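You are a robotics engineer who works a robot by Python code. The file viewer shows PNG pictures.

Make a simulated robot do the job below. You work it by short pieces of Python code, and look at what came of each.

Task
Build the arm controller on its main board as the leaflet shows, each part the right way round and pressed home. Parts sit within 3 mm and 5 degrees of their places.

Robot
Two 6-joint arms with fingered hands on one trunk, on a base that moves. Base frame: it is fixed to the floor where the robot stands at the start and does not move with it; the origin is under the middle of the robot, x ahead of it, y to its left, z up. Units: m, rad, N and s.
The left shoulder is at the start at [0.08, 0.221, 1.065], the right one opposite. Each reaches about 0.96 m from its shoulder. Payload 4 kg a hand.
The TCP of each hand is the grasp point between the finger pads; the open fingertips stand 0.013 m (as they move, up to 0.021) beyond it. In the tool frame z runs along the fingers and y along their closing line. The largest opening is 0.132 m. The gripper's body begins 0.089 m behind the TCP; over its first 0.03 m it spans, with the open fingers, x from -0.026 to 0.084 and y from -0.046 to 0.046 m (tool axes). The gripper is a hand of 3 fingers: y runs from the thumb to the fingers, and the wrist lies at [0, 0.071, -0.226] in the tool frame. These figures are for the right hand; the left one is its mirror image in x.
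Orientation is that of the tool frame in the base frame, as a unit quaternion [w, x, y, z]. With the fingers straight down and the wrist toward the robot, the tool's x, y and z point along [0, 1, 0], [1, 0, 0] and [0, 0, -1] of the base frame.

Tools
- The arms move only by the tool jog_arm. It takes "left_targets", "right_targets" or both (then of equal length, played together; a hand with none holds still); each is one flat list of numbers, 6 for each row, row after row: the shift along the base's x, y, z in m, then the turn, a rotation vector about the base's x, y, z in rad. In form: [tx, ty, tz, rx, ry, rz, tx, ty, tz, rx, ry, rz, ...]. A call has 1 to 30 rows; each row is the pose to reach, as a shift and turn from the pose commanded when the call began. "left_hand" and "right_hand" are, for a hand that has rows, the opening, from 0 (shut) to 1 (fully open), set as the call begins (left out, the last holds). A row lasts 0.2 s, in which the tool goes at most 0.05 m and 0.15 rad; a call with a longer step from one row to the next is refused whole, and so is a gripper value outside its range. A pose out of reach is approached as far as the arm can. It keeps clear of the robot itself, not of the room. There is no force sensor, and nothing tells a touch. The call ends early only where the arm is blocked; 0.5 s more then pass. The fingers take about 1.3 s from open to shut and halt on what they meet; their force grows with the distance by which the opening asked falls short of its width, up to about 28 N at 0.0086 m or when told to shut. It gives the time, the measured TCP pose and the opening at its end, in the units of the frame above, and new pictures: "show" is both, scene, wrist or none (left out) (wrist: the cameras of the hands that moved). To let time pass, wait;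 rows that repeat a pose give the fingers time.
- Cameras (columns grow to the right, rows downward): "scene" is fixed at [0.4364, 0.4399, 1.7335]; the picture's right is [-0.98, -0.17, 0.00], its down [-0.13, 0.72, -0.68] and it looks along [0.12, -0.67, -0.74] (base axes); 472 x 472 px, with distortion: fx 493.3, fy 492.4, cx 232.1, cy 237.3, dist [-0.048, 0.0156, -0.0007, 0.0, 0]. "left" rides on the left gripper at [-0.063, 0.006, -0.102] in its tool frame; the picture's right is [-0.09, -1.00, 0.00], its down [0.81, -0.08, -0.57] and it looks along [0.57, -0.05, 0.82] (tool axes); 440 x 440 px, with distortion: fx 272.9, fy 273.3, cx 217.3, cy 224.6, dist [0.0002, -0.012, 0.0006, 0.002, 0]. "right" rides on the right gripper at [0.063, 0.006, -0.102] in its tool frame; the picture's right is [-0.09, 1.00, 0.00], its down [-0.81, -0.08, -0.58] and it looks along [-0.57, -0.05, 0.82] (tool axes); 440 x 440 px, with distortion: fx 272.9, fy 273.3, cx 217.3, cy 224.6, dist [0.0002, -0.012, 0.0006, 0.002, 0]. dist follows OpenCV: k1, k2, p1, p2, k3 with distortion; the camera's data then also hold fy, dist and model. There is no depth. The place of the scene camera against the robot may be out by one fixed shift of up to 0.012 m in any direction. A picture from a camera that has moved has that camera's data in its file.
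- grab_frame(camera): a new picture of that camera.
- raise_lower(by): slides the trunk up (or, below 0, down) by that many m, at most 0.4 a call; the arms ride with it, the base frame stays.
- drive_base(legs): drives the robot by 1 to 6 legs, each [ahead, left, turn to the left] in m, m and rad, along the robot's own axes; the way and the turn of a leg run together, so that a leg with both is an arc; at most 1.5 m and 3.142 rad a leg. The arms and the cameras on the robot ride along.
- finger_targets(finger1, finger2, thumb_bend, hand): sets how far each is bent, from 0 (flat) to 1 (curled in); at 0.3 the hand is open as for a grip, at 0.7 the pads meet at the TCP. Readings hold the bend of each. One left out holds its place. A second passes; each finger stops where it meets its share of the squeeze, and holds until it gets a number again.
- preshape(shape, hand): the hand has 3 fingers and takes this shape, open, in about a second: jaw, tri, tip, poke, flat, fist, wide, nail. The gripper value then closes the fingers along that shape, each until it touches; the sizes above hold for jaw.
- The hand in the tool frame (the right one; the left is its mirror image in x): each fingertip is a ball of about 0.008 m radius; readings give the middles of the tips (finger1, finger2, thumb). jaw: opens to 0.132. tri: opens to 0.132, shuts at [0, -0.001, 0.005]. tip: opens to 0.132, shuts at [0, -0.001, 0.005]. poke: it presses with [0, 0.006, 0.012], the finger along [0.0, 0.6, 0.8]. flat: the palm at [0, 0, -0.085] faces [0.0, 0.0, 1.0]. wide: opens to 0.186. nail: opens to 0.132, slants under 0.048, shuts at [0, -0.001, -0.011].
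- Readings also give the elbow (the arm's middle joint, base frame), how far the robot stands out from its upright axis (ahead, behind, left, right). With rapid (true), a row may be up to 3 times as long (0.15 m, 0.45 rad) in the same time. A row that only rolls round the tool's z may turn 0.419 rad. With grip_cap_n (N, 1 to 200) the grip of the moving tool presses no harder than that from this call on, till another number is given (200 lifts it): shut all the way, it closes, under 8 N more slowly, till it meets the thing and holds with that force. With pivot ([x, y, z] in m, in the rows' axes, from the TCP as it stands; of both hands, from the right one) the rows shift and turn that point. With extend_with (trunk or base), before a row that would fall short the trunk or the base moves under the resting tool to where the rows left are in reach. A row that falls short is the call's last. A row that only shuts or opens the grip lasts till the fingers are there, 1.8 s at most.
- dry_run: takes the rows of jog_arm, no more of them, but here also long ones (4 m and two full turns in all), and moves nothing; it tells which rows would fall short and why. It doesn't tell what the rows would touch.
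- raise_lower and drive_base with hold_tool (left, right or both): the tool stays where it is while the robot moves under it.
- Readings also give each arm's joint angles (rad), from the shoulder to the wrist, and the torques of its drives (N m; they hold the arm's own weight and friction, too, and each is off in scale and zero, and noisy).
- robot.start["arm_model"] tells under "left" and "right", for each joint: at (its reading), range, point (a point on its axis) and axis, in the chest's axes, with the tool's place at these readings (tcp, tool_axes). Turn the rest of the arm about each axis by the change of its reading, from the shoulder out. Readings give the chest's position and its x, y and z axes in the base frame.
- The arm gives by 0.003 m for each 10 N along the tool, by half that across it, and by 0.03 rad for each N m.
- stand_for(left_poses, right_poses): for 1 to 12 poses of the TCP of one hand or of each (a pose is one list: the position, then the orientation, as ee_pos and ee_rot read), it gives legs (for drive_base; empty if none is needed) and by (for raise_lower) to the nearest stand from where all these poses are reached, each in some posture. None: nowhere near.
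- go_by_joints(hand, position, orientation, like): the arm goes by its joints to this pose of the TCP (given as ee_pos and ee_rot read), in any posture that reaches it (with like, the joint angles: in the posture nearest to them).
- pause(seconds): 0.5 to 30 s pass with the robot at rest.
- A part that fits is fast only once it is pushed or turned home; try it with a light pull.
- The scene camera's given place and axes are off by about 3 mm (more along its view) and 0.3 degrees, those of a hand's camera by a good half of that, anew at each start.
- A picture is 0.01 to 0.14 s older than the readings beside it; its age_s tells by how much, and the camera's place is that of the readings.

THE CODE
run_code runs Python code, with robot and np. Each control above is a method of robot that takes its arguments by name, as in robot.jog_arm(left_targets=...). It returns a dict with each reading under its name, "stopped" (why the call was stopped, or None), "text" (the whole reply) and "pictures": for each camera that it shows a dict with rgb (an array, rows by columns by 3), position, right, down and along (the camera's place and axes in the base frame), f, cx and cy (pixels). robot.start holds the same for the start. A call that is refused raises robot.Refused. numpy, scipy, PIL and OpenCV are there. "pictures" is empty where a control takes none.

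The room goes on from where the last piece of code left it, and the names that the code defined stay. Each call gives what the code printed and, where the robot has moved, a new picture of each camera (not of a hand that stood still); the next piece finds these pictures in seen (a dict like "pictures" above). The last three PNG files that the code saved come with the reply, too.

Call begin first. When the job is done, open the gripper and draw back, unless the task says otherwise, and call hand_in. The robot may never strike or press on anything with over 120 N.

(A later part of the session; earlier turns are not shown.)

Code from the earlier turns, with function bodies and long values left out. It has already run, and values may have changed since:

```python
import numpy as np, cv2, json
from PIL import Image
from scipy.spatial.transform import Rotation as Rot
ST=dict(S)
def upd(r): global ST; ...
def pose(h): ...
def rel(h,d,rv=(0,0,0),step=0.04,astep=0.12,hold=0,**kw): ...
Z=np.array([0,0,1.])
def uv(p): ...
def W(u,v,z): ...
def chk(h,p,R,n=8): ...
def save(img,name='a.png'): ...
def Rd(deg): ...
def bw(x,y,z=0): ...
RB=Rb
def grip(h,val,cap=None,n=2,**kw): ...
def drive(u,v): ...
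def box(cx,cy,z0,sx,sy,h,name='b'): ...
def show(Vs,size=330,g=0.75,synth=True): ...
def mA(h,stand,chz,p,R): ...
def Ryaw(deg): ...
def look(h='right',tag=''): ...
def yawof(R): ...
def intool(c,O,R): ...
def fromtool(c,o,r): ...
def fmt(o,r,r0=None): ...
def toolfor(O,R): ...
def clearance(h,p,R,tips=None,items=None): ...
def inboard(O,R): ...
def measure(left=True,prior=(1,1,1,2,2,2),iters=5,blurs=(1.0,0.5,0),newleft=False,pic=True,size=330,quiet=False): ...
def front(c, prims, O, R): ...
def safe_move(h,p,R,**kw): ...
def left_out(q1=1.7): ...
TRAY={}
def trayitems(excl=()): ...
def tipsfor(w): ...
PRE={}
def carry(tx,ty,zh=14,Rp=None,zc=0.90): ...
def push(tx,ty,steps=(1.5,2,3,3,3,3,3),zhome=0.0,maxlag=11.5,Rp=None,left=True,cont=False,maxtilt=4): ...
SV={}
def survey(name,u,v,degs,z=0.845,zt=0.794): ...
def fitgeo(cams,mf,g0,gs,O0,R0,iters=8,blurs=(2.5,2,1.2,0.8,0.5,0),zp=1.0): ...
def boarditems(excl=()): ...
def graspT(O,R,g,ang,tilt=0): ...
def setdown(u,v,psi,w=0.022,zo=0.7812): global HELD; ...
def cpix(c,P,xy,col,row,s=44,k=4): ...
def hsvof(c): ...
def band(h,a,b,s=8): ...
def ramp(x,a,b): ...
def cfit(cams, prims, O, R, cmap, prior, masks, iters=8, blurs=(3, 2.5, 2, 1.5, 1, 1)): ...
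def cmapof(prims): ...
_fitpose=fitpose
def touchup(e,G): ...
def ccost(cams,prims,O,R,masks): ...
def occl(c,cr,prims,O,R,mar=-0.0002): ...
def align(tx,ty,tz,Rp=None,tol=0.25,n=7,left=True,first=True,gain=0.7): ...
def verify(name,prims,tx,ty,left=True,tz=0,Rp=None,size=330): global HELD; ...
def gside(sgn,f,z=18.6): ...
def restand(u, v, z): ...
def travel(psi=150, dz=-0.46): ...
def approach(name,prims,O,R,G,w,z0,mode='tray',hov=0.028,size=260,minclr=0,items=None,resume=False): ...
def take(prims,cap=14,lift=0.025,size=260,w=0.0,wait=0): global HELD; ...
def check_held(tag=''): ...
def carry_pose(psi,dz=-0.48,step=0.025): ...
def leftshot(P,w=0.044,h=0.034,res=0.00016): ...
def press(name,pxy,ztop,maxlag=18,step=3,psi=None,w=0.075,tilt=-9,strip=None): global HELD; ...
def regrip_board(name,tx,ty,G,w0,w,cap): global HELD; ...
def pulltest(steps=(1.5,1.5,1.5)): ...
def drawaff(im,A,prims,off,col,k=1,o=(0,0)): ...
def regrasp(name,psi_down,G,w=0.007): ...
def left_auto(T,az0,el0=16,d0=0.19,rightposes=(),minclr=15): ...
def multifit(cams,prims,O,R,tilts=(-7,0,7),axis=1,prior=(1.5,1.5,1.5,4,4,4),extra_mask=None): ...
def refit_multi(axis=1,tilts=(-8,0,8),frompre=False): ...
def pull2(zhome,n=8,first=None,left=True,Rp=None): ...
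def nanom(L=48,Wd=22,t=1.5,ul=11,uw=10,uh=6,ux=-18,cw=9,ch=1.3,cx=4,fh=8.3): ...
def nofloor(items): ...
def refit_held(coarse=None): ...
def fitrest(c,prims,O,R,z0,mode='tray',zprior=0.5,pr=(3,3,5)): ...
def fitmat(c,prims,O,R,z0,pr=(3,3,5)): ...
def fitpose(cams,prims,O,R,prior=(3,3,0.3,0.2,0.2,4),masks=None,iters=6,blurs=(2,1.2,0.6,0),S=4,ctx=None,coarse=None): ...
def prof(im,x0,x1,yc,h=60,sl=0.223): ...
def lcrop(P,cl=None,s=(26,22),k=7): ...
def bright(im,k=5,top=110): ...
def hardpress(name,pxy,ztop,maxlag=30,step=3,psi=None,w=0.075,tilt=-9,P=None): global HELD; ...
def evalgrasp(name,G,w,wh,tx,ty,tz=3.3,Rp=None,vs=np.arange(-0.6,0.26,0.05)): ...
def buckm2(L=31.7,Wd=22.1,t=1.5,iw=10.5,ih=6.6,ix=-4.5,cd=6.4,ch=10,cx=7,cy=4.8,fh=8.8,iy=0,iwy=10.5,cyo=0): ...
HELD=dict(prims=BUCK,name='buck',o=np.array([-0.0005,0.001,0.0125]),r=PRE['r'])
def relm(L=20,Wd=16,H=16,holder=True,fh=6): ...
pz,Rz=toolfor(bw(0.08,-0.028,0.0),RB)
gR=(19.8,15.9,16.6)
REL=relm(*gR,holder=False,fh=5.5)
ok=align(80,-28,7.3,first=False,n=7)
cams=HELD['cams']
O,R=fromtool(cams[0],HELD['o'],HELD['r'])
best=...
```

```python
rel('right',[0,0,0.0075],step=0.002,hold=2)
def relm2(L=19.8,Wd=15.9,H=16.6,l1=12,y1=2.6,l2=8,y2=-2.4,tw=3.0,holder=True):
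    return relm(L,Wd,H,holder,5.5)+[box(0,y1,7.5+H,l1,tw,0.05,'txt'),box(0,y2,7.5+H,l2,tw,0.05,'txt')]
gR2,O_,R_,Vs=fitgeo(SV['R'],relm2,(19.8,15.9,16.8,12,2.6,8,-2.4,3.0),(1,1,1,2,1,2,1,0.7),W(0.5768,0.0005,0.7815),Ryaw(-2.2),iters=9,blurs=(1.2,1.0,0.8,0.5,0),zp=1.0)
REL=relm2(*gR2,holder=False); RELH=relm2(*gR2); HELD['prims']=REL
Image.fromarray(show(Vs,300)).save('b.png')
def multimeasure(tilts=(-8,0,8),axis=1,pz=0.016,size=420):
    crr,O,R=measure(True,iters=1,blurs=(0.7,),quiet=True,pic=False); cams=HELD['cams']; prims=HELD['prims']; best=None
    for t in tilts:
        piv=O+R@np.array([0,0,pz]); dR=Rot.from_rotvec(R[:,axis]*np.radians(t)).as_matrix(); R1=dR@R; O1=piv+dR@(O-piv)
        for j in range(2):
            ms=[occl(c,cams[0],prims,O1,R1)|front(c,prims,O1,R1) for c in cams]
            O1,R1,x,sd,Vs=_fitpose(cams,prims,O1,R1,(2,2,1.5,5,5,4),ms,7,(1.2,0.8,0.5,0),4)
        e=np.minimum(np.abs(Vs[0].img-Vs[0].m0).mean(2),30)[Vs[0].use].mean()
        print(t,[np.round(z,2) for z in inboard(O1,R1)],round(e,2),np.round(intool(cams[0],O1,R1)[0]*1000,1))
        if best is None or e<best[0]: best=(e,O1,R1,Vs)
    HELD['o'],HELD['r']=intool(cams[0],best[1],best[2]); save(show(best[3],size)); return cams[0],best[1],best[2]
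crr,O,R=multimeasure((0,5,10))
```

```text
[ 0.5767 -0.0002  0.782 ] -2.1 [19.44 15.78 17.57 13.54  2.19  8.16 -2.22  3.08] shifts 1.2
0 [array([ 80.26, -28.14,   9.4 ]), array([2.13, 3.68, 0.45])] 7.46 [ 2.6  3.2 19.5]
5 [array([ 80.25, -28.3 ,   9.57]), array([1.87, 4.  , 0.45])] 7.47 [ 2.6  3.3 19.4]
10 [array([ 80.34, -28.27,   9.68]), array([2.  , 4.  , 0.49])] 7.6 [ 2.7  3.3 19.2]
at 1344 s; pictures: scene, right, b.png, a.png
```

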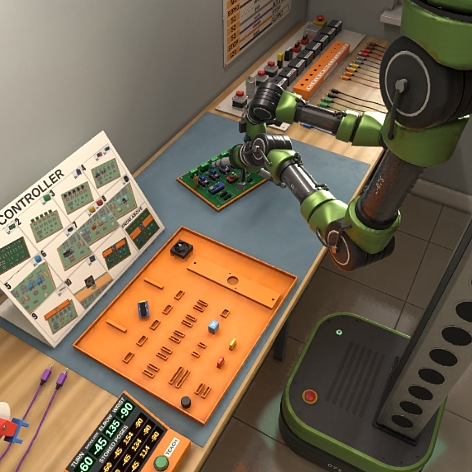

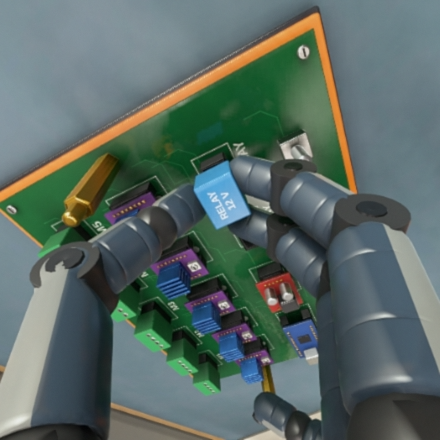

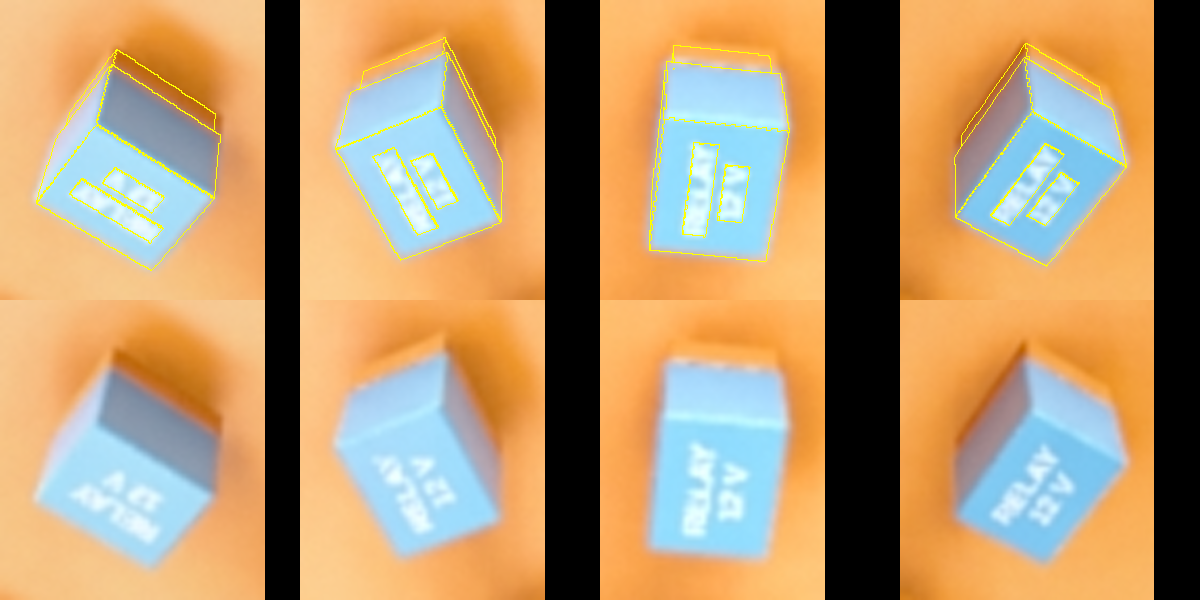

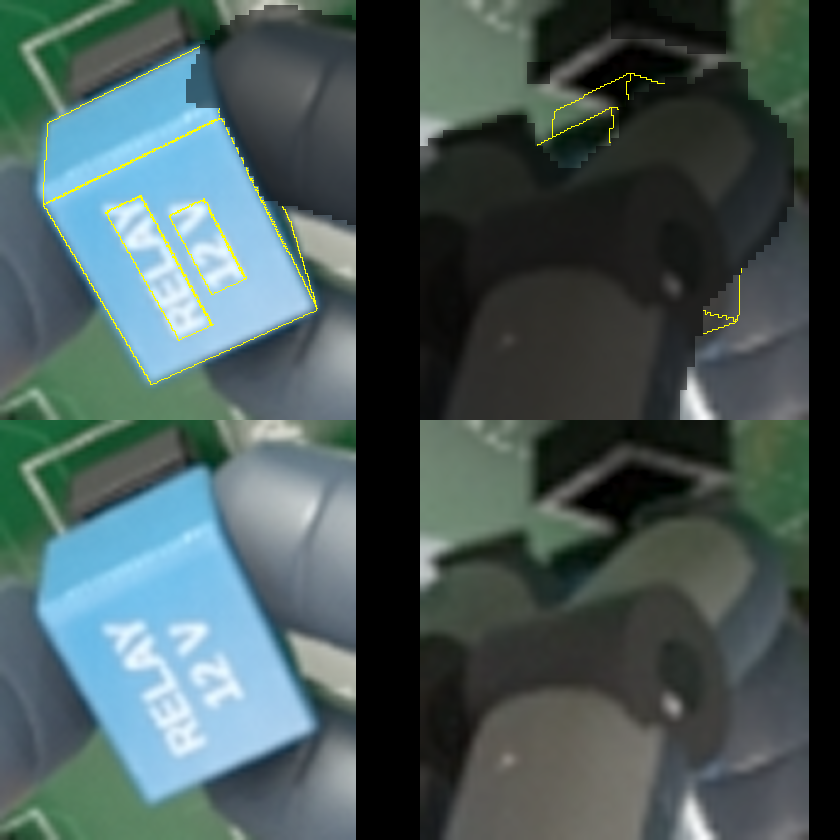

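```python
def gridmeasure(tilts=(0,5,10),rays=(0,2.5,5),axis=1,pz=0.016,size=420,O=None,R=None):
    cams=HELD['cams']; prims=HELD['prims']; best=None
    if O is None: O,R=fromtool(cams[0],HELD['o'],HELD['r'])
    for d in rays:
        for t in tilts:
            piv=O+R@np.array([0,0,pz]); ray=cams[0]['position']-piv; ray/=np.linalg.norm(ray)
            dR=Rot.from_rotvec(R[:,axis]*np.radians(t)).as_matrix(); R1=dR@R; O1=piv+dR@(O-piv)+ray*d*1e-3
            ms=[occl(c,cams[0],prims,O1,R1)|front(c,prims,O1,R1) for c in cams]
            O1,R1,x,sd,Vs=_fitpose(cams,prims,O1,R1,(2,2,1.5,5,5,4),ms,8,(0.8,0.6,0.5,0),4)
            e=np.minimum(np.abs(Vs[0].img-Vs[0].m0).mean(2),30)[Vs[0].use].mean()
            print(d,t,[np.round(z,2) for z in inboard(O1,R1)],round(e,2),np.round(intool(cams[0],O1,R1)[0]*1000,1))
            if best is None or e<best[0]: best=(e,O1,R1,Vs)
    HELD['o'],HELD['r']=intool(cams[0],best[1],best[2]); save(show(best[3],size)); return cams[0],best[1],best[2]
crr,O,R=gridmeasure((-3,2,7),(2,4.5,7))
```

```text
2 -3 [array([ 80.67, -28.56,   9.92]), array([1.46, 3.52, 0.31])] 7.86 [ 3.1  3.4 19. ]
2 2 [array([ 80.28, -28.32,   9.71]), array([1.89, 4.25, 0.5 ])] 7.53 [ 2.7  3.3 19.2]
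2 7 [array([ 80.4 , -28.47,  10.72]), array([2.03, 5.85, 0.39])] 7.99 [ 2.8  3.5 18.2]
4.5 -3 [array([ 82.24, -28.81,  11.07]), array([ 1.44,  1.23, -0.12])] 8.99 [ 4.7  3.2 17.8]
4.5 2 [array([ 80.48, -28.47,  11.84]), array([2.67, 7.65, 0.37])] 8.46 [ 2.9  3.5 17.1]
4.5 7 [array([ 80.6 , -29.39,  12.3 ]), array([0.73, 8.15, 0.67])] 8.84 [ 3.3  4.3 16.7]
7 -3 [array([ 81.56, -28.73,  11.07]), array([1.61, 3.16, 0.17])] 8.68 [ 4.   3.3 17.8]
7 2 [array([ 80.51, -28.64,  11.87]), array([2.26, 7.53, 0.32])] 8.46 [ 3.   3.6 17.1]
7 7 [array([ 80.49, -28.75,  12.27]), array([2.25, 8.42, 0.56])] 8.77 [ 3.   3.8 16.7]
at 1344 s; pictures: a.png
```

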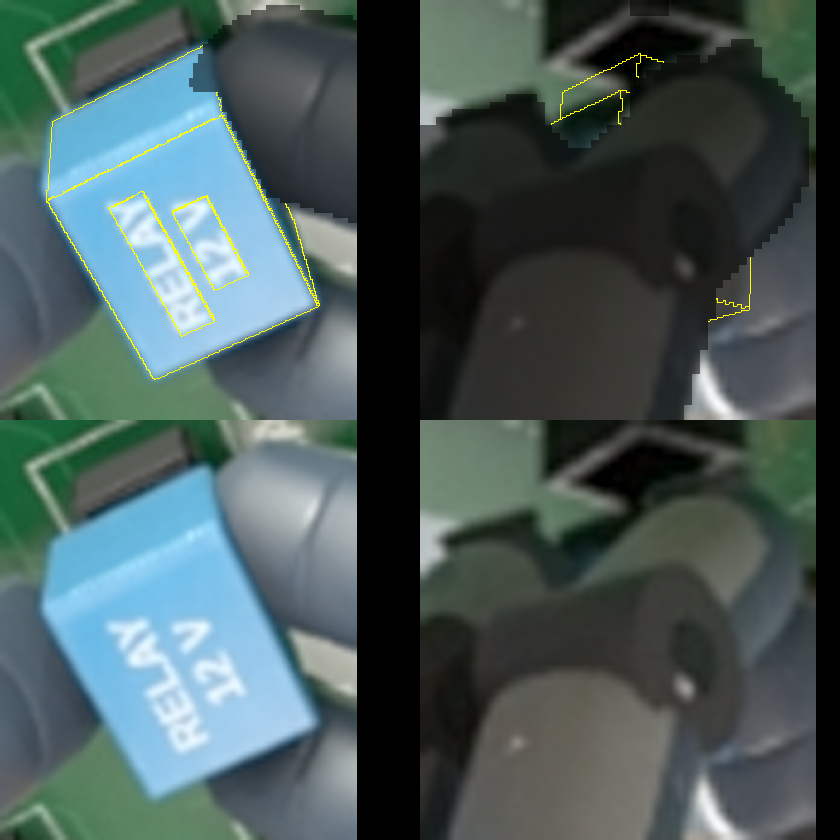

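```python
crr,O,R=gridmeasure((7,),(7,))
rel('right',[0,0,0.007],step=0.003,hold=2)
for k in range(2): crr,O,R=measure(True,prior=(2,2,2,4,4,3),iters=8,blurs=(1.2,1.0,0.7,0.5,0),size=420)
print(np.round(HELD['o']*1000,1))
```

```text
7 7 [array([ 80.54, -28.88,  12.4 ]), array([2.15, 8.52, 0.53])] 8.91 [ 3.1  3.9 16.6]
part [ 80.64 -27.68  17.81] [3.05 5.77 0.43] tcp [ 79.74 -23.13  35.86] slip [ 0.6 -0.3 -1.6 -2.6  1.1 -0.2] ncc [0.84 0.92] w 0.0082
part [ 80.65 -27.8   16.53] [2.   3.27 0.39] tcp [ 79.74 -23.13  35.87] slip [-0.1  0.1 -1.3 -1.4  2.3 -0.1] ncc [0.84 0.92] w 0.0082
[ 2.8  3.2 19.4]
at 1345 s; pictures: scene, right, a.png
```

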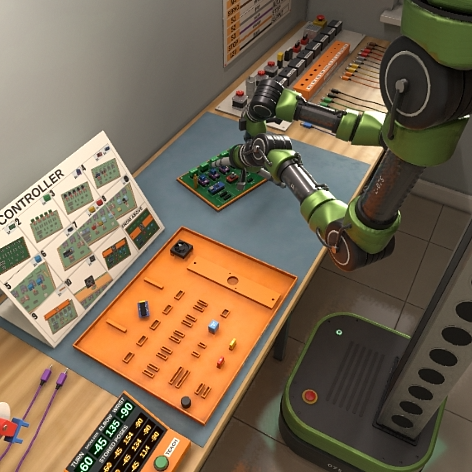

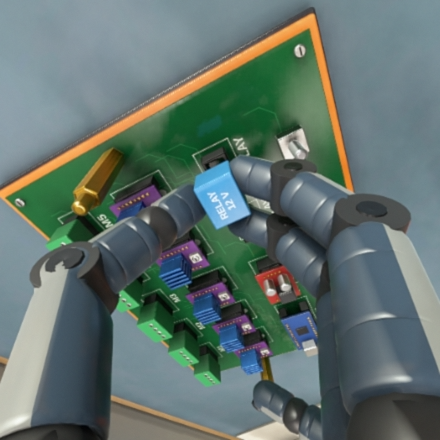

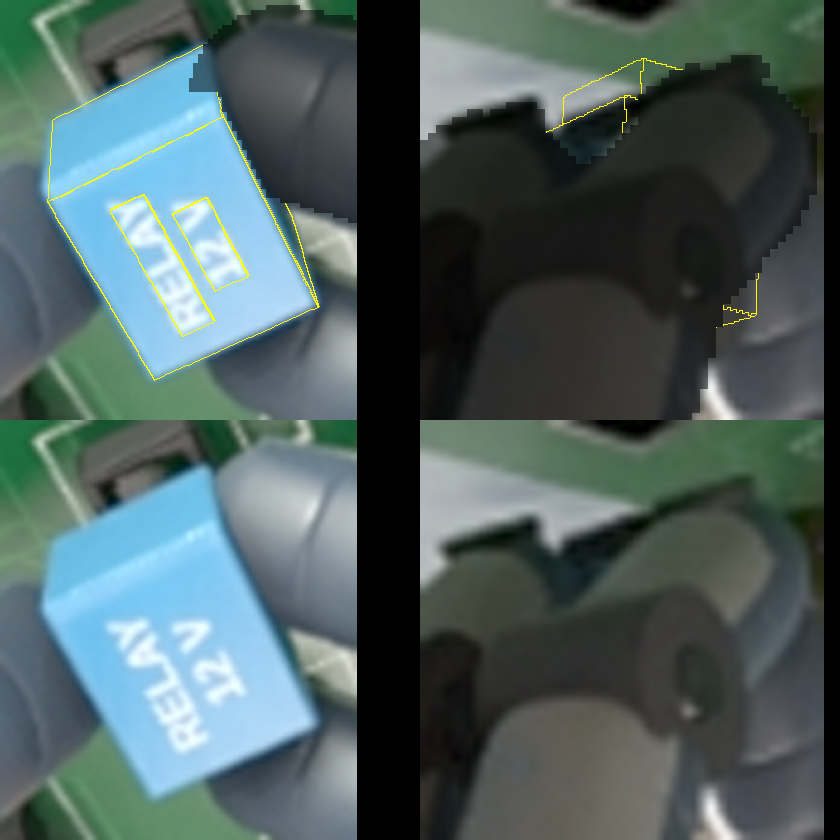

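```python
crr,O,R=gridmeasure((5.5,),(4.5,)); print(np.round(HELD['o']*1000,1))
rel('right',[0,0,0.02],step=0.008); 
pl,Rl=pose('left'); safe_move('left',pl+Z*0.08,Rl); left_out()
p,Rr=pose('right'); safe_move('right',np.r_[p[:2],0.90],Rr)
Rp=Rd(150)@HELD['r']; pt,Rt=toolfor(W(0.62,-0.255,0.780),Ryaw(yawof(Rp))); print(clearance('right',pt,Rt))
```

```text
4.5 5.5 [array([ 80.81, -27.79,  18.77]), array([3.29, 7.  , 0.22])] 8.56 [ 2.9  3.3 17.2]
[ 2.9  3.3 17.2]
(-1.5, 'fix:mat', 8)
at 1356 s; pictures: scene, right, left, a.png
```

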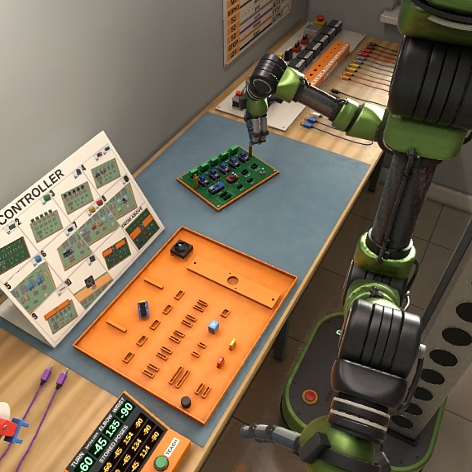

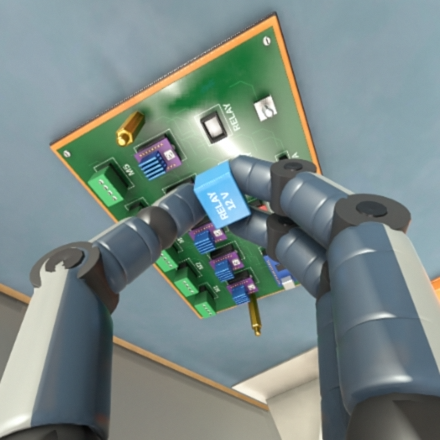

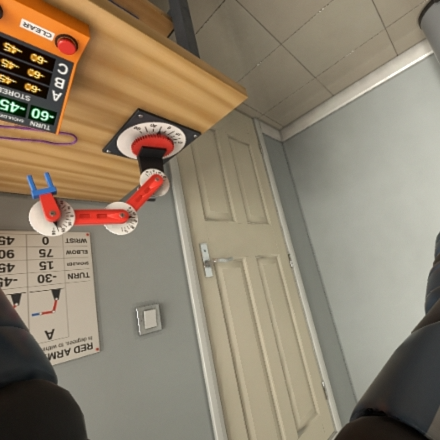

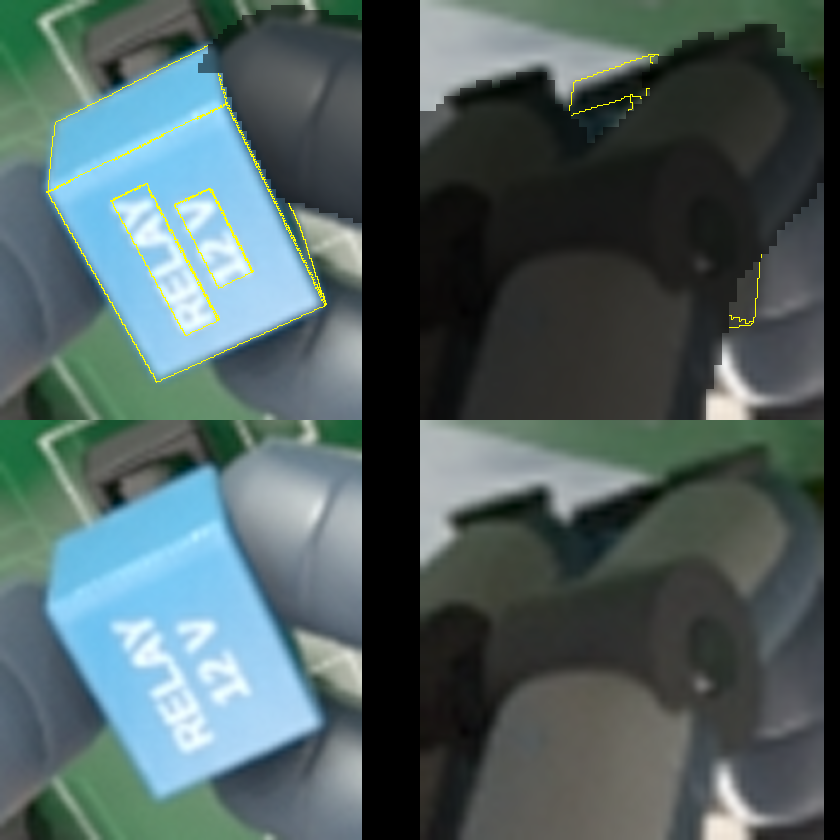

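```python
o=HELD['o'].copy(); o[2]=0.0162
Rt=Rd(150)@Rot.from_rotvec([np.radians(-3),0,0]).as_matrix(); pt=W(0.62,-0.255,0.7973)
safe_move('right',np.r_[pt[:2],0.86],Rt); safe_move('right',pt+Z*0.007,Rt,step=0.012,hold=2)
zc=0.007
for k in range(8):
    r=rel('right',[0,0,-0.0013],step=0.002,hold=2); zc-=0.0013; z=pose('right')[0][2]-pt[2]; print(round(zc*1e3,1),round(z*1e3,1),r['right_joint torques'][1],r['right_joint torques'][3])
    if z-zc>0.0019 and k>2: break
```

```text
5.7 5.9 8.1 6.16
4.4 3.5 8.58 6.15
3.1 1.4 8.77 5.93
1.8 2.7 8.25 5.83
0.5 0.3 7.98 5.55
-0.8 -0.6 7.78 5.25
-2.1 -0.8 7.41 4.38
-3.4 -1.1 6.6 4.21
at 1366 s; pictures: scene, right
```

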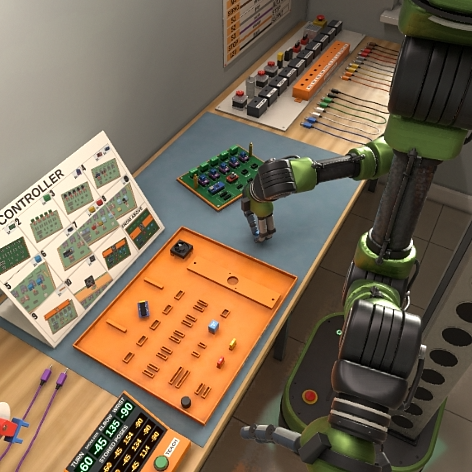

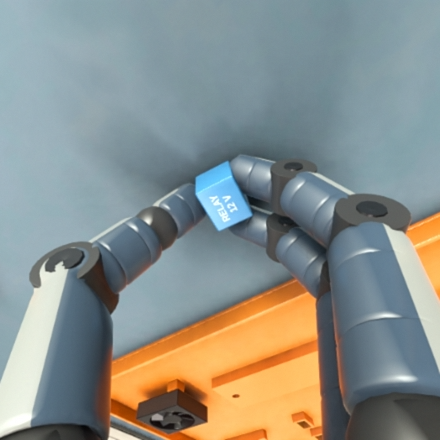

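```python
rel('right',[0,0,0.0015],step=0.002,hold=1)
p,Rr=pose('right'); Om=p+Rr@o; hy=yawof(Rr@HELD['r'])
r=grip('right',0.030/0.132,n=5); rel('right',[0,0,0.03],step=0.006,hold=1); HELD={}
c=look(); ZRM=0.7798
O,R,x,Vs=fitrest(c,REL,Om,Ryaw(hy),ZRM,'mat',pr=(4,4,8)); print(uv(O),yawof(R),np.round(x,1)); TRAY['R2']=(REL,O,R); save(show(Vs,400))
```

```text
[ 0.6134 -0.2549  0.7791] -9.549840962825765 [ 0.9  0.7 -0.7  0.   0.   2.3]
at 1370 s; pictures: scene, right, a.png
```

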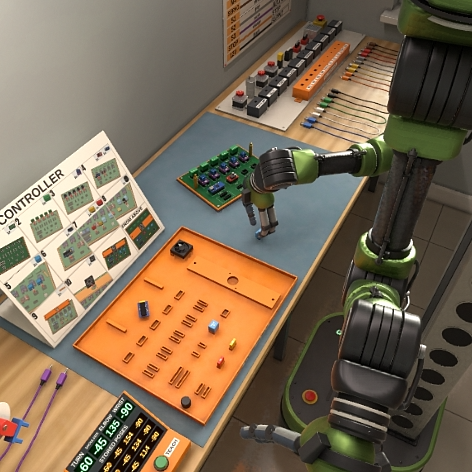

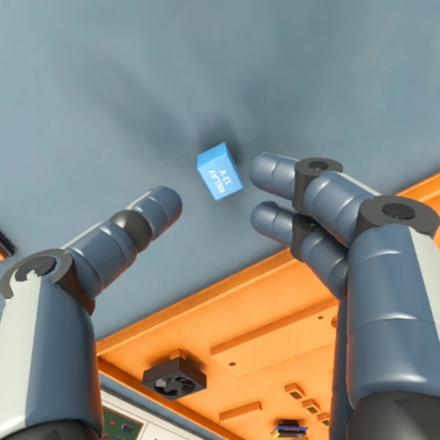

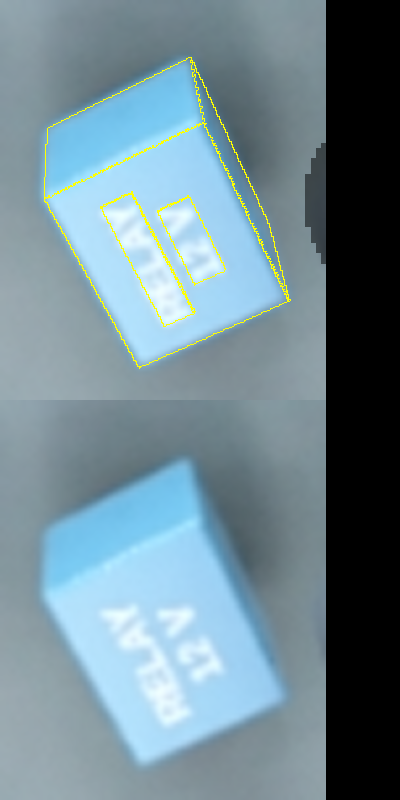

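```python
grip('right',0.06/0.132,n=2)
SV['R3']=[]; survey('R3',0.6134,-0.2549,(120,150,180,200),z=0.825,zt=0.797)
gR3,O,R,Vs=fitgeo(SV['R3'],lambda *g:relm2(*g,holder=False),gR2,(1,1,1,1,0.7,1,0.7,0.5),np.r_[O[:2],0.7797],R,iters=9,blurs=(1.2,1.0,0.8,0.5,0),zp=0.3)
save(show(Vs,330))
rel('right',[0,0,0.03])
for b in (0.5,0.3,0.15):
    r=upd(robot.finger_targets(finger1=b,finger2=0.6,thumb_bend=0.6,hand='right')); print(b,r['right_fingertips'],r['right_bend'],r['right_grip_width'])
```

```text
[ 0.6136 -0.2555  0.7797] -9.2 [19.6  15.6  16.58 13.96  2.23  8.39 -2.2   3.19] shifts 0.9
0.5 [[0.012, 0.0404, 0.0047], [-0.0118, 0.0243, 0.0049], [-0.0003, -0.0255, 0.0041]] [0.5, 0.6, 0.6] 0.0519
0.3 [[0.0122, 0.0561, 0.0063], [-0.0118, 0.0243, 0.0049], [-0.0003, -0.0255, 0.0041]] [0.41, 0.6, 0.6] 0.0675
0.15 [[0.0127, 0.0771, 0.0017], [-0.0118, 0.0243, 0.0049], [-0.0003, -0.0255, 0.0041]] [0.28, 0.6, 0.6] 0.0886
at 1381 s; pictures: scene, right, a.png
```

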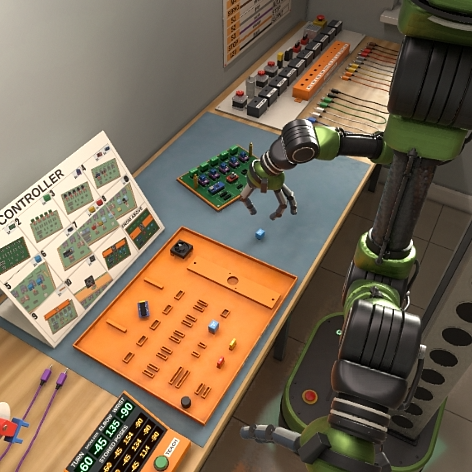

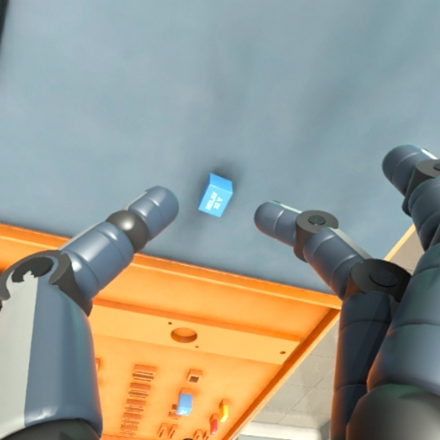

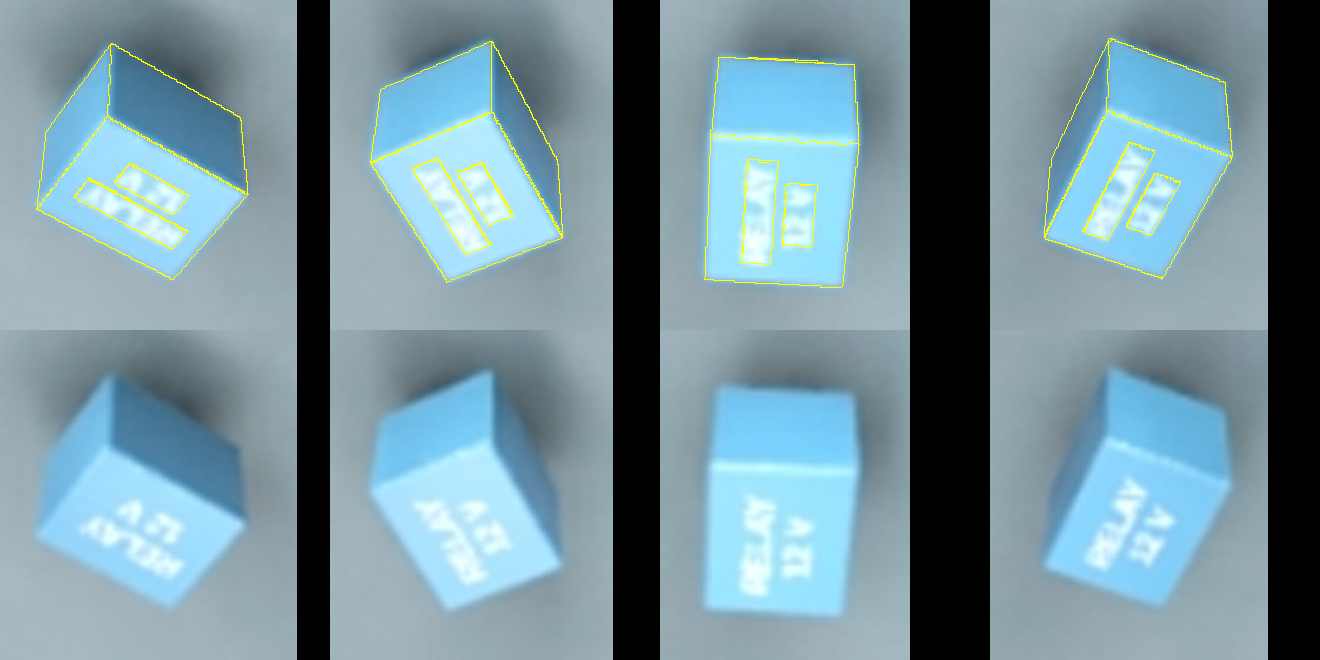

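```python
REL=relm2(*gR3,holder=False); RELH=relm2(*gR3); TRAY['R2']=(REL,O,R); prims=REL
GR2=((5.5,2.4,18.0),-66.5,-4)
pb,Rb=graspT(bw(0.08,-0.028,0.0),RB,*GR2); tp=tipsfor(0.012); tp[0,1]=0.07; print('board',yawof(Rb)%360,clearance('right',pb,Rb,tips=tp))
e=approach('R2',prims,O,R,GR2,0.021,0.7797,'edge',items=nofloor(trayitems(['R2'])),size=330)
assert np.abs(e).max()<1.3
def take2(prims,b=0.68,cap=18,lift=0.008,free=1,size=330,bfree=0.32):
    global HELD
    upd(robot.jog_arm(right_targets=[0.]*6,grip_cap_n=cap))
    kw={'finger%d'%free:bfree}; upd(robot.finger_targets(hand='right',**kw)); upd(robot.pause(seconds=0.6))
    kw={'finger%d'%(3-free):b,'thumb_bend':b}; r=upd(robot.finger_targets(hand='right',**kw)); r=upd(robot.pause(seconds=0.6)); print(r['right_fingertips'],r['right_bend'])
    HELD=dict(prims=prims,name=PRE['name'],o=PRE['o'],r=PRE['r']); x,V0=refit_held()
    r=rel('right',[0,0,lift],step=0.004,hold=2); x,V1=refit_held(); TRAY.pop(PRE['name'],None)
    print(r['right_fingertips'],'before',fmt(PRE['o'],PRE['r']),'after',fmt(HELD['o'],HELD['r'],PRE['r']))
    r=upd(robot.pause(seconds=2)); x,V2=refit_held(); print('after wait',np.round(x,1),r['right_fingertips'])
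    save(show(PRE['Vs'][-1:]+V0+V1+V2,size))
take2(REL)
```

```text
board 184.70778103823366 (5.1, 'fix:sR2', 10)
hover shift [-0.7 -1.  -0. ] 0.4 fine [-0.9 -0.7 -0.   0.   0.   0.4]
clr (69.4, 'tray:wall', 11)
grasp err (tool) [-0.09  0.06  3.58] at [ 0.6132 -0.2561  0.7798] -8.8 fine [-0.4  0.4  0.1  0.   0.  -0.3]
grasp err (tool) [-0.12 -0.2   0.14] at [ 0.6137 -0.2566  0.7799] -8.7 fine [ 0.4 -0.6  0.2  0.   0.   0.1]
[[0.012, 0.0705, 0.0057], [-0.0119, 0.0131, 0.0066], [0.0001, -0.0125, 0.0038]] [0.32, 0.66, 0.68]
[[0.012, 0.0705, 0.0057], [-0.0119, 0.0131, 0.0066], [0.0001, -0.0125, 0.0038]] before o [-6.16 -1.82 22.6 ] after o [-7.09 -1.32 24.55] rot [-0.42  0.79  5.47]
after wait [-0.7  0.6 -0.1  1.   1.6 -1.7] [[0.012, 0.0705, 0.0057], [-0.0119, 0.0131, 0.0066], [0.0001, -0.0125, 0.0038]]
at 1395 s; pictures: scene, right, a.png
```

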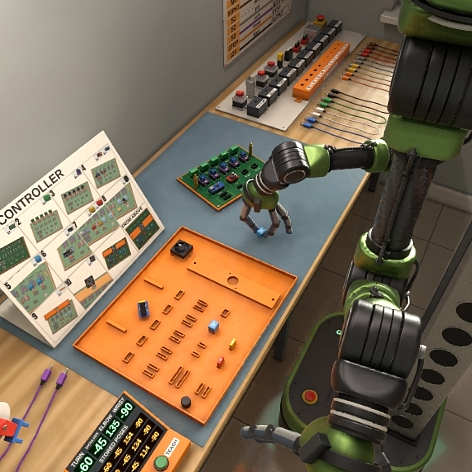

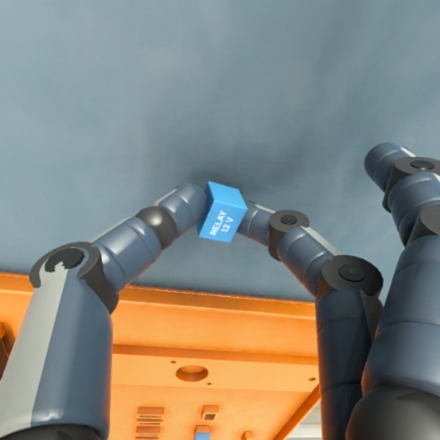

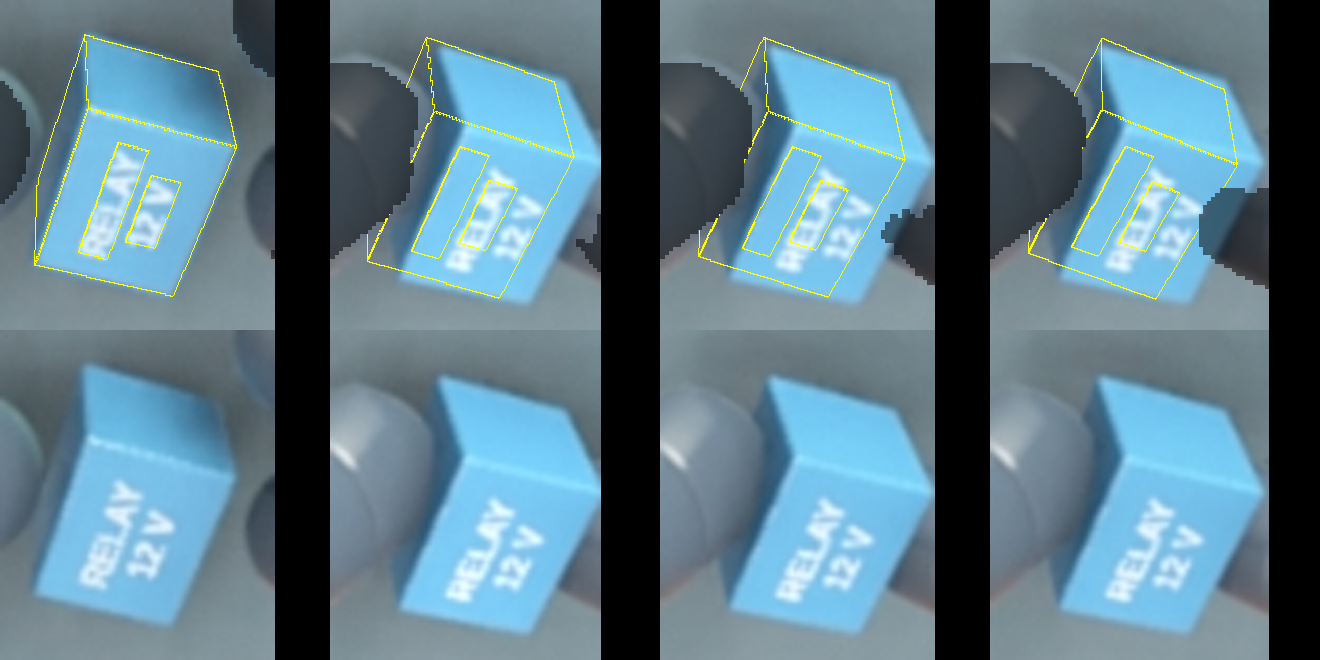

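```python
HELD['o'],HELD['r']=PRE['o'],PRE['r']
Vall=[]
for k in range(2):
    x,Vs=refit_held(coarse=True); print(fmt(HELD['o'],HELD['r'],PRE['r'])); Vall+=Vs
x,Vs=refit_held(); print(fmt(HELD['o'],HELD['r'],PRE['r'])); Vall+=Vs
save(show(Vall,330))
```

```text
o [-5.58 -0.66 21.39] rot [5.5  5.23 3.08]
o [-5.26 -0.89 20.77] rot [6.16 4.87 3.15]
o [-5.51 -0.75 21.21] rot [5.8  5.04 2.97]
at 1395 s; pictures: a.png
```

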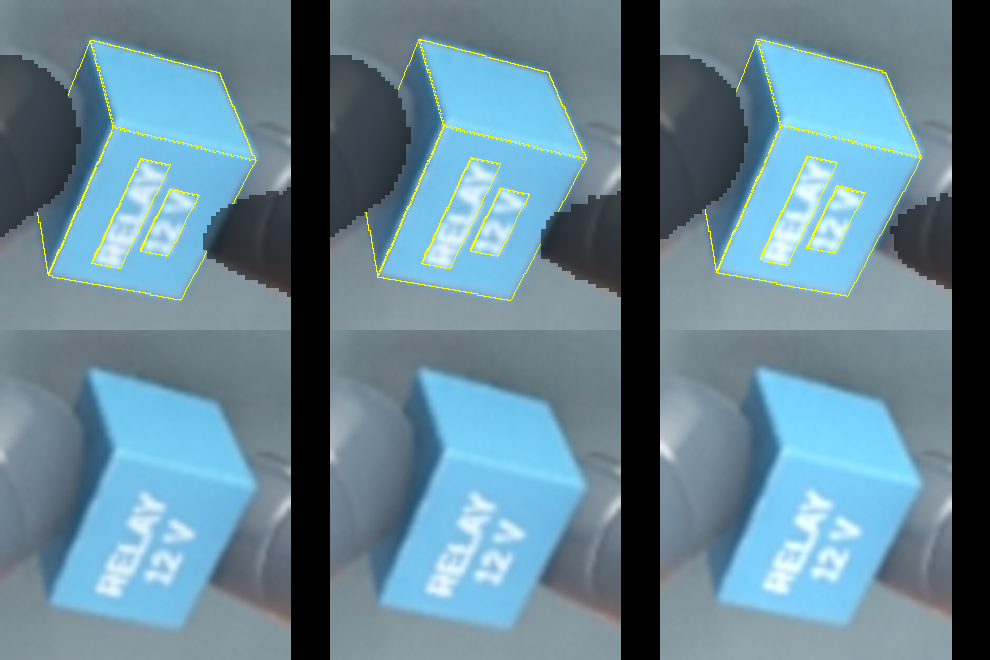

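```python
rel('right',[0,0,0.04],step=0.01)
pz,Rz=toolfor(bw(0.08,-0.028,0.0),RB); print(yawof(Rz)%360,clearance('right',pz,Rz),chk('right',pz+Z*0.02,Rz))
carry(80,-28,zh=15)
left_auto(bw(0.08,-0.028,0.012),55,20,0.21,rightposes=[(pz,Rz)])
for k in range(2): crr,O,R=measure(True,prior=(2,2,2.5,3,3,3),iters=8,blurs=(1.5,1.2,1.0,0.7,0.5,0),newleft=(k==0),size=420)
print(np.round(HELD['o']*1000,1))
```

```text
188.20348964439933 (0.7, 'D5:fin1', 11) (-0.29, array([ 0.03,  0.13,  0.  ,  1.58,  0.17, -1.2 , -3.29]))
right clr at home (0.7, 'D5:fin1', 11) margin -0.3
Traceback (most recent call last):
  File "code228", line 4, in <module>
    carry(80,-28,zh=15)
    ~~~~~^^^^^^^^^^^^^^
  File "code64", line 8, in carry
    safe_move('right',np.r_[ph[:2],zc],Rh); safe_move('right',ph,Rh,step=0.02,hold=1)
    ~~~~~~~~~^^^^^^^^^^^^^^^^^^^^^^^^^^^^^
  File "code63", line 4, in safe_move
    if m<0.0 and not(q is not None and margin(h,q)>0.02 and m>-0.01): raise RuntimeError('unreachable %s %s %s'%(h,m,q))
                                                                      ^^^^^^^^^^^^^^^^^^^^^^^^^^^^^^^^^^^^^^^^^^^^^^^^^^
RuntimeError: unreachable right -0.26 [ 0.03  0.15  0.    1.75  0.16 -1.38 -3.26]
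at 1397 s; pictures: scene, right
```

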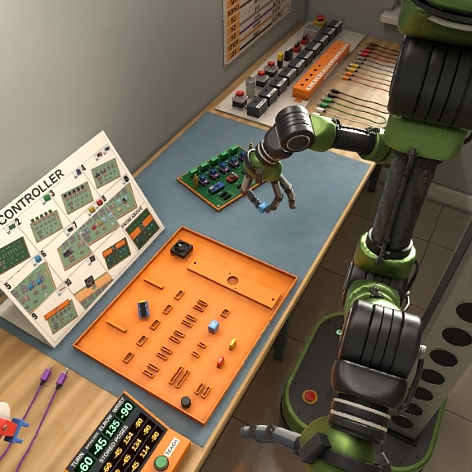

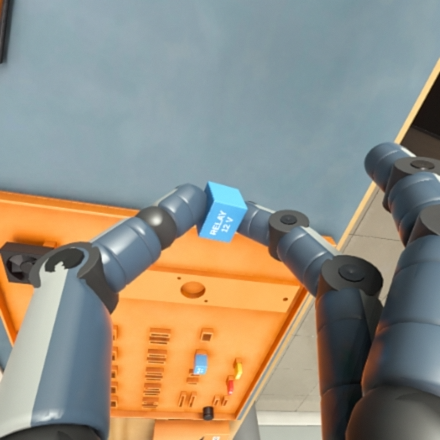

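```python
for v in (-0.45,-0.5,-0.55,-0.6): print(v,[round(min(mA('right',(0.215,v),z,pz+Z*dz,Rz) for dz in (0,0.08)),2) for z in (1.42,1.5)])
carry_pose(165,dz=-0.50); drive(0.215,-0.55)
carry(80,-28,zh=15)
left_auto(bw(0.08,-0.028,0.012),55,20,0.21,rightposes=[(pz,Rz)])
for k in range(2): crr,O,R=measure(True,prior=(2,2,2.5,3,3,3),iters=8,blurs=(1.5,1.2,1.0,0.7,0.5,0),newleft=(k==0),size=420)
print(np.round(HELD['o']*1000,1))
```

```text
-0.45 [0.07, 0.08]
-0.5 [0.18, 0.19]
-0.55 [0.27, 0.3]
-0.6 [0.36, 0.4]
base (array([ 0.2108, -0.548 ]), -0.322)
right clr at home (0.7, 'D5:fin1', 11) margin 0.28
left view 55 20 0.21
left clr (28.9, 'nano:pcb', 13) [np.float64(60.8), np.float64(60.6)]
part [ 78.35 -27.99  14.71] [-0.2   1.28 -0.38] tcp [ 83.96 -22.49  34.62] slip [ 0.2 -0.2  0.5  0.6 -0.5 -0.3] ncc [0.87 0.86] w 0.0685
part [ 78.37 -27.91  14.75] [-0.05  1.27 -0.43] tcp [ 83.96 -22.48  34.63] slip [ 0.  -0.1  0.  -0.1 -0.1 -0.1] ncc [0.87 0.86] w 0.0685
[-5.4 -0.9 20.7]
at 1414 s; pictures: scene, right, left, a.png
```

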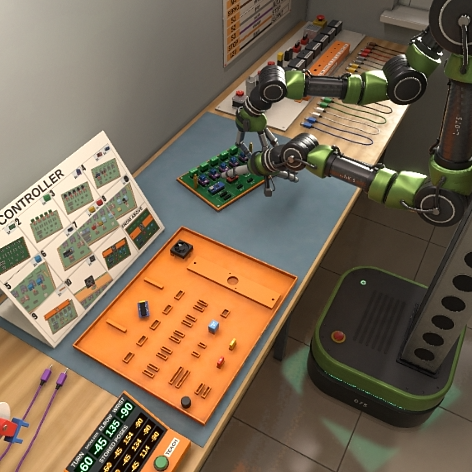

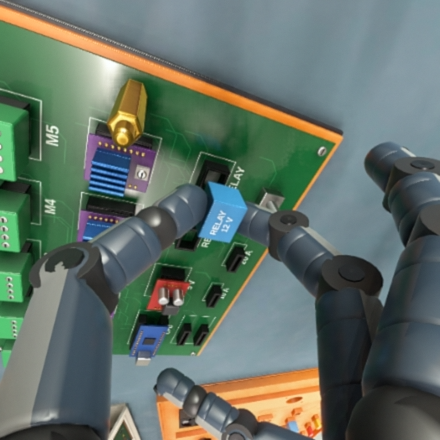

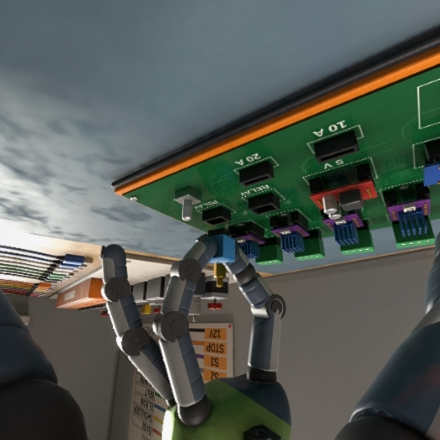

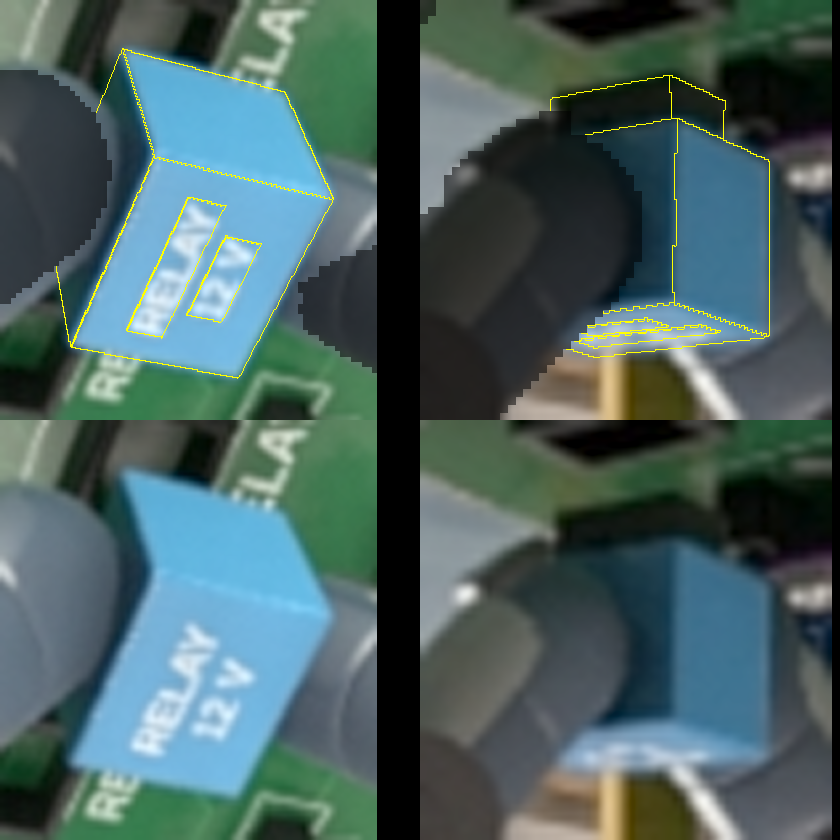

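```python
ok=align(80,-28,7.0,first=False,n=8,tol=0.22); print(ok)
if ok: print(push(80,-28,steps=(1.3,1.3,1.3),zhome=0,maxlag=2.6,maxtilt=2.5))
```

```text
part [ 78.33 -27.87  14.72] [ 0.13  1.36 -0.45] tcp [ 83.96 -22.48  34.63] slip [ 0.1  0.  -0.  -0.  -0.2 -0. ] ncc [0.87 0.86] w 0.0685
part [ 79.57 -28.14   7.47] [ 0.42  1.09 -0.17] tcp [ 84.97 -22.84  27.32] slip [ 0.3  0.2  0.2  0.7 -0.9 -0.2] ncc [0.88 0.84] w 0.0685
part [ 80.06 -28.05   6.9 ] [-1.07  0.47 -0.19] tcp [ 85.15 -22.13  26.71] slip [-0.4  0.3  0.1  1.   0.6 -0. ] ncc [0.89 0.86] w 0.0684
part [ 79.91 -28.09   6.92] [ 0.   -0.78 -0.22] tcp [ 84.64 -22.58  27.02] slip [-0.1 -0.2 -0.2 -0.7  0.5 -0.1] ncc [0.87 0.87] w 0.0684
True
  push part [ 80.01 -28.06   6.51] [-0.2  0.1 -0.2] tcp z 26.3 lag 0.6 w 0.0685 tq 11.47 5.4
  push part [ 79.97 -28.08   6.48] [-0.  -0.2 -0.1] tcp z 26.2 lag 1.7 w 0.0684 tq 11.43 4.79
  push part [ 79.98 -28.07   5.98] [ 0.3 -0.7 -0.2] tcp z 25.5 lag 2.3 w 0.0683 tq 10.93 4.26
False
at 1419 s; pictures: scene, right, a.png
```

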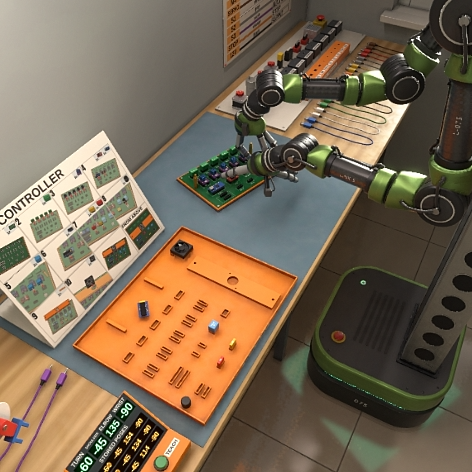

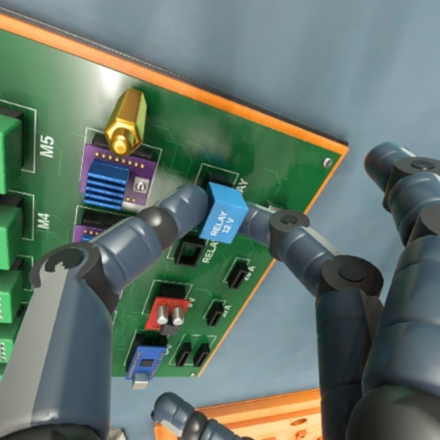

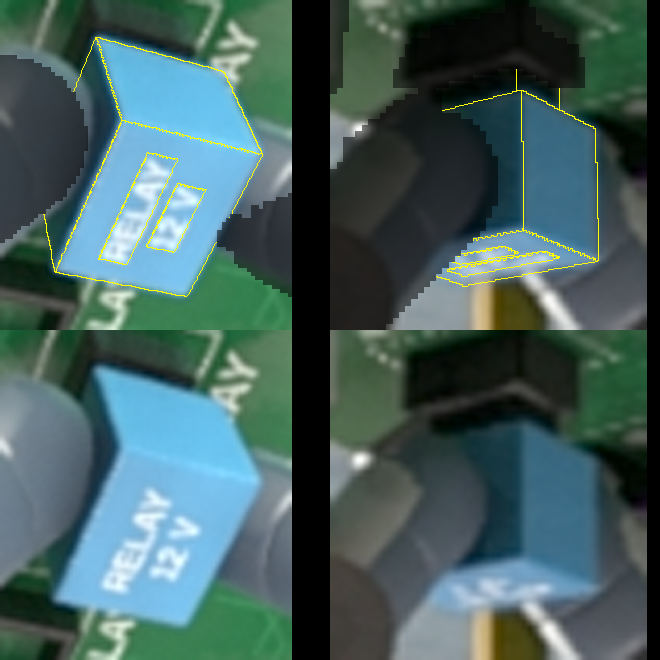

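```python
print(push(80,-28,steps=(1.5,1.5,1.5,1.5),zhome=0,maxlag=6,maxtilt=2.5,cont=True)); print(np.round(HELD['o']*1000,1))
```

```text
push part [ 80.15 -27.9    5.69] [ 0.4 -0.3 -0.2] tcp z 24.8 lag 3.1 w 0.068 tq 11.01 4.32
  push part [ 79.98 -28.13   5.27] [ 0.8 -0.7 -0.2] tcp z 23.9 lag 3.8 w 0.0676 tq 9.7 3.1
  push part [ 78.12 -29.81   1.74] [-3.1  1.7  0.3] tcp z 19.8 lag 1.2 w 0.0718 tq 10.77 5.72
False
[-7.8  0.2 18.8]
at 1422 s; pictures: scene, right, a.png
```

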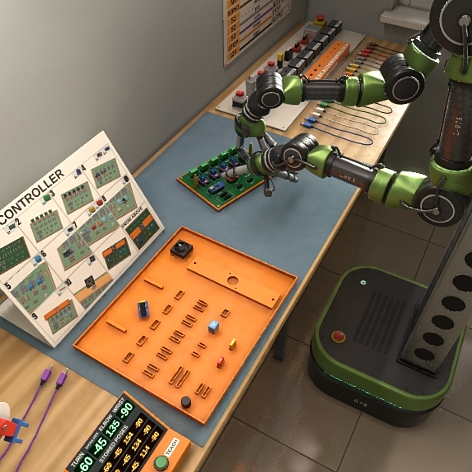

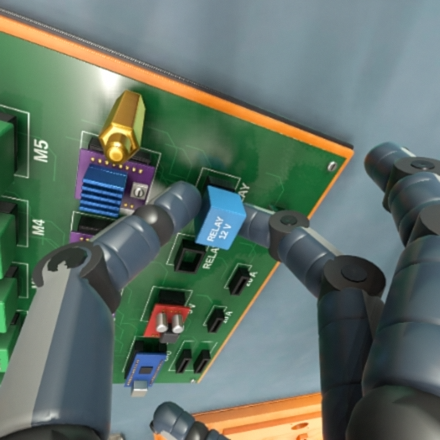

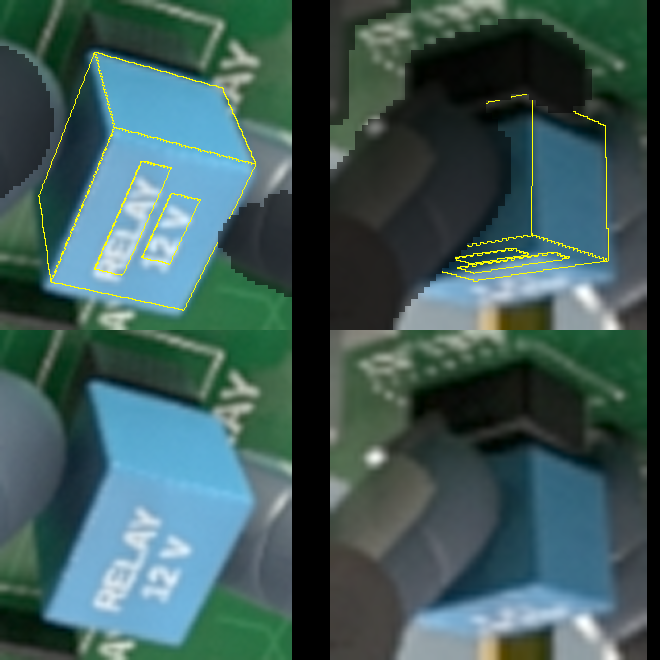

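```python
print(ST['right_fingertips'],ST['right_bend'])
r=upd(robot.finger_targets(finger2=0.63,hand='right')); print(r['right_fingertips'],r['right_bend'])
rel('right',[0,0,0.006],step=0.002,hold=1)
r=upd(robot.finger_targets(thumb_bend=0.635,hand='right')); print(r['right_fingertips'],r['right_bend'])
rel('right',[0,0,0.026],step=0.006,hold=1)
b,a=verify('R80',REL,80,-28,tz=4.5,size=420)
```

```text
[[0.012, 0.0705, 0.0057], [-0.0124, 0.0129, 0.0053], [0.0002, -0.0153, 0.0064]] [0.32, 0.67, 0.69]
[[0.012, 0.0705, 0.0057], [-0.0122, 0.0196, 0.0052], [-0.0003, -0.0166, 0.0046]] [0.32, 0.64, 0.66]
[[0.012, 0.0705, 0.0057], [-0.0122, 0.0189, 0.0052], [0.0001, -0.0209, 0.0035]] [0.32, 0.63, 0.62]
R80 seat [ 80.3  -27.94   2.81] [-0.61  1.74  5.84] ncc [0.84 0.86]
at 1427 s; pictures: scene, right, a.png
```

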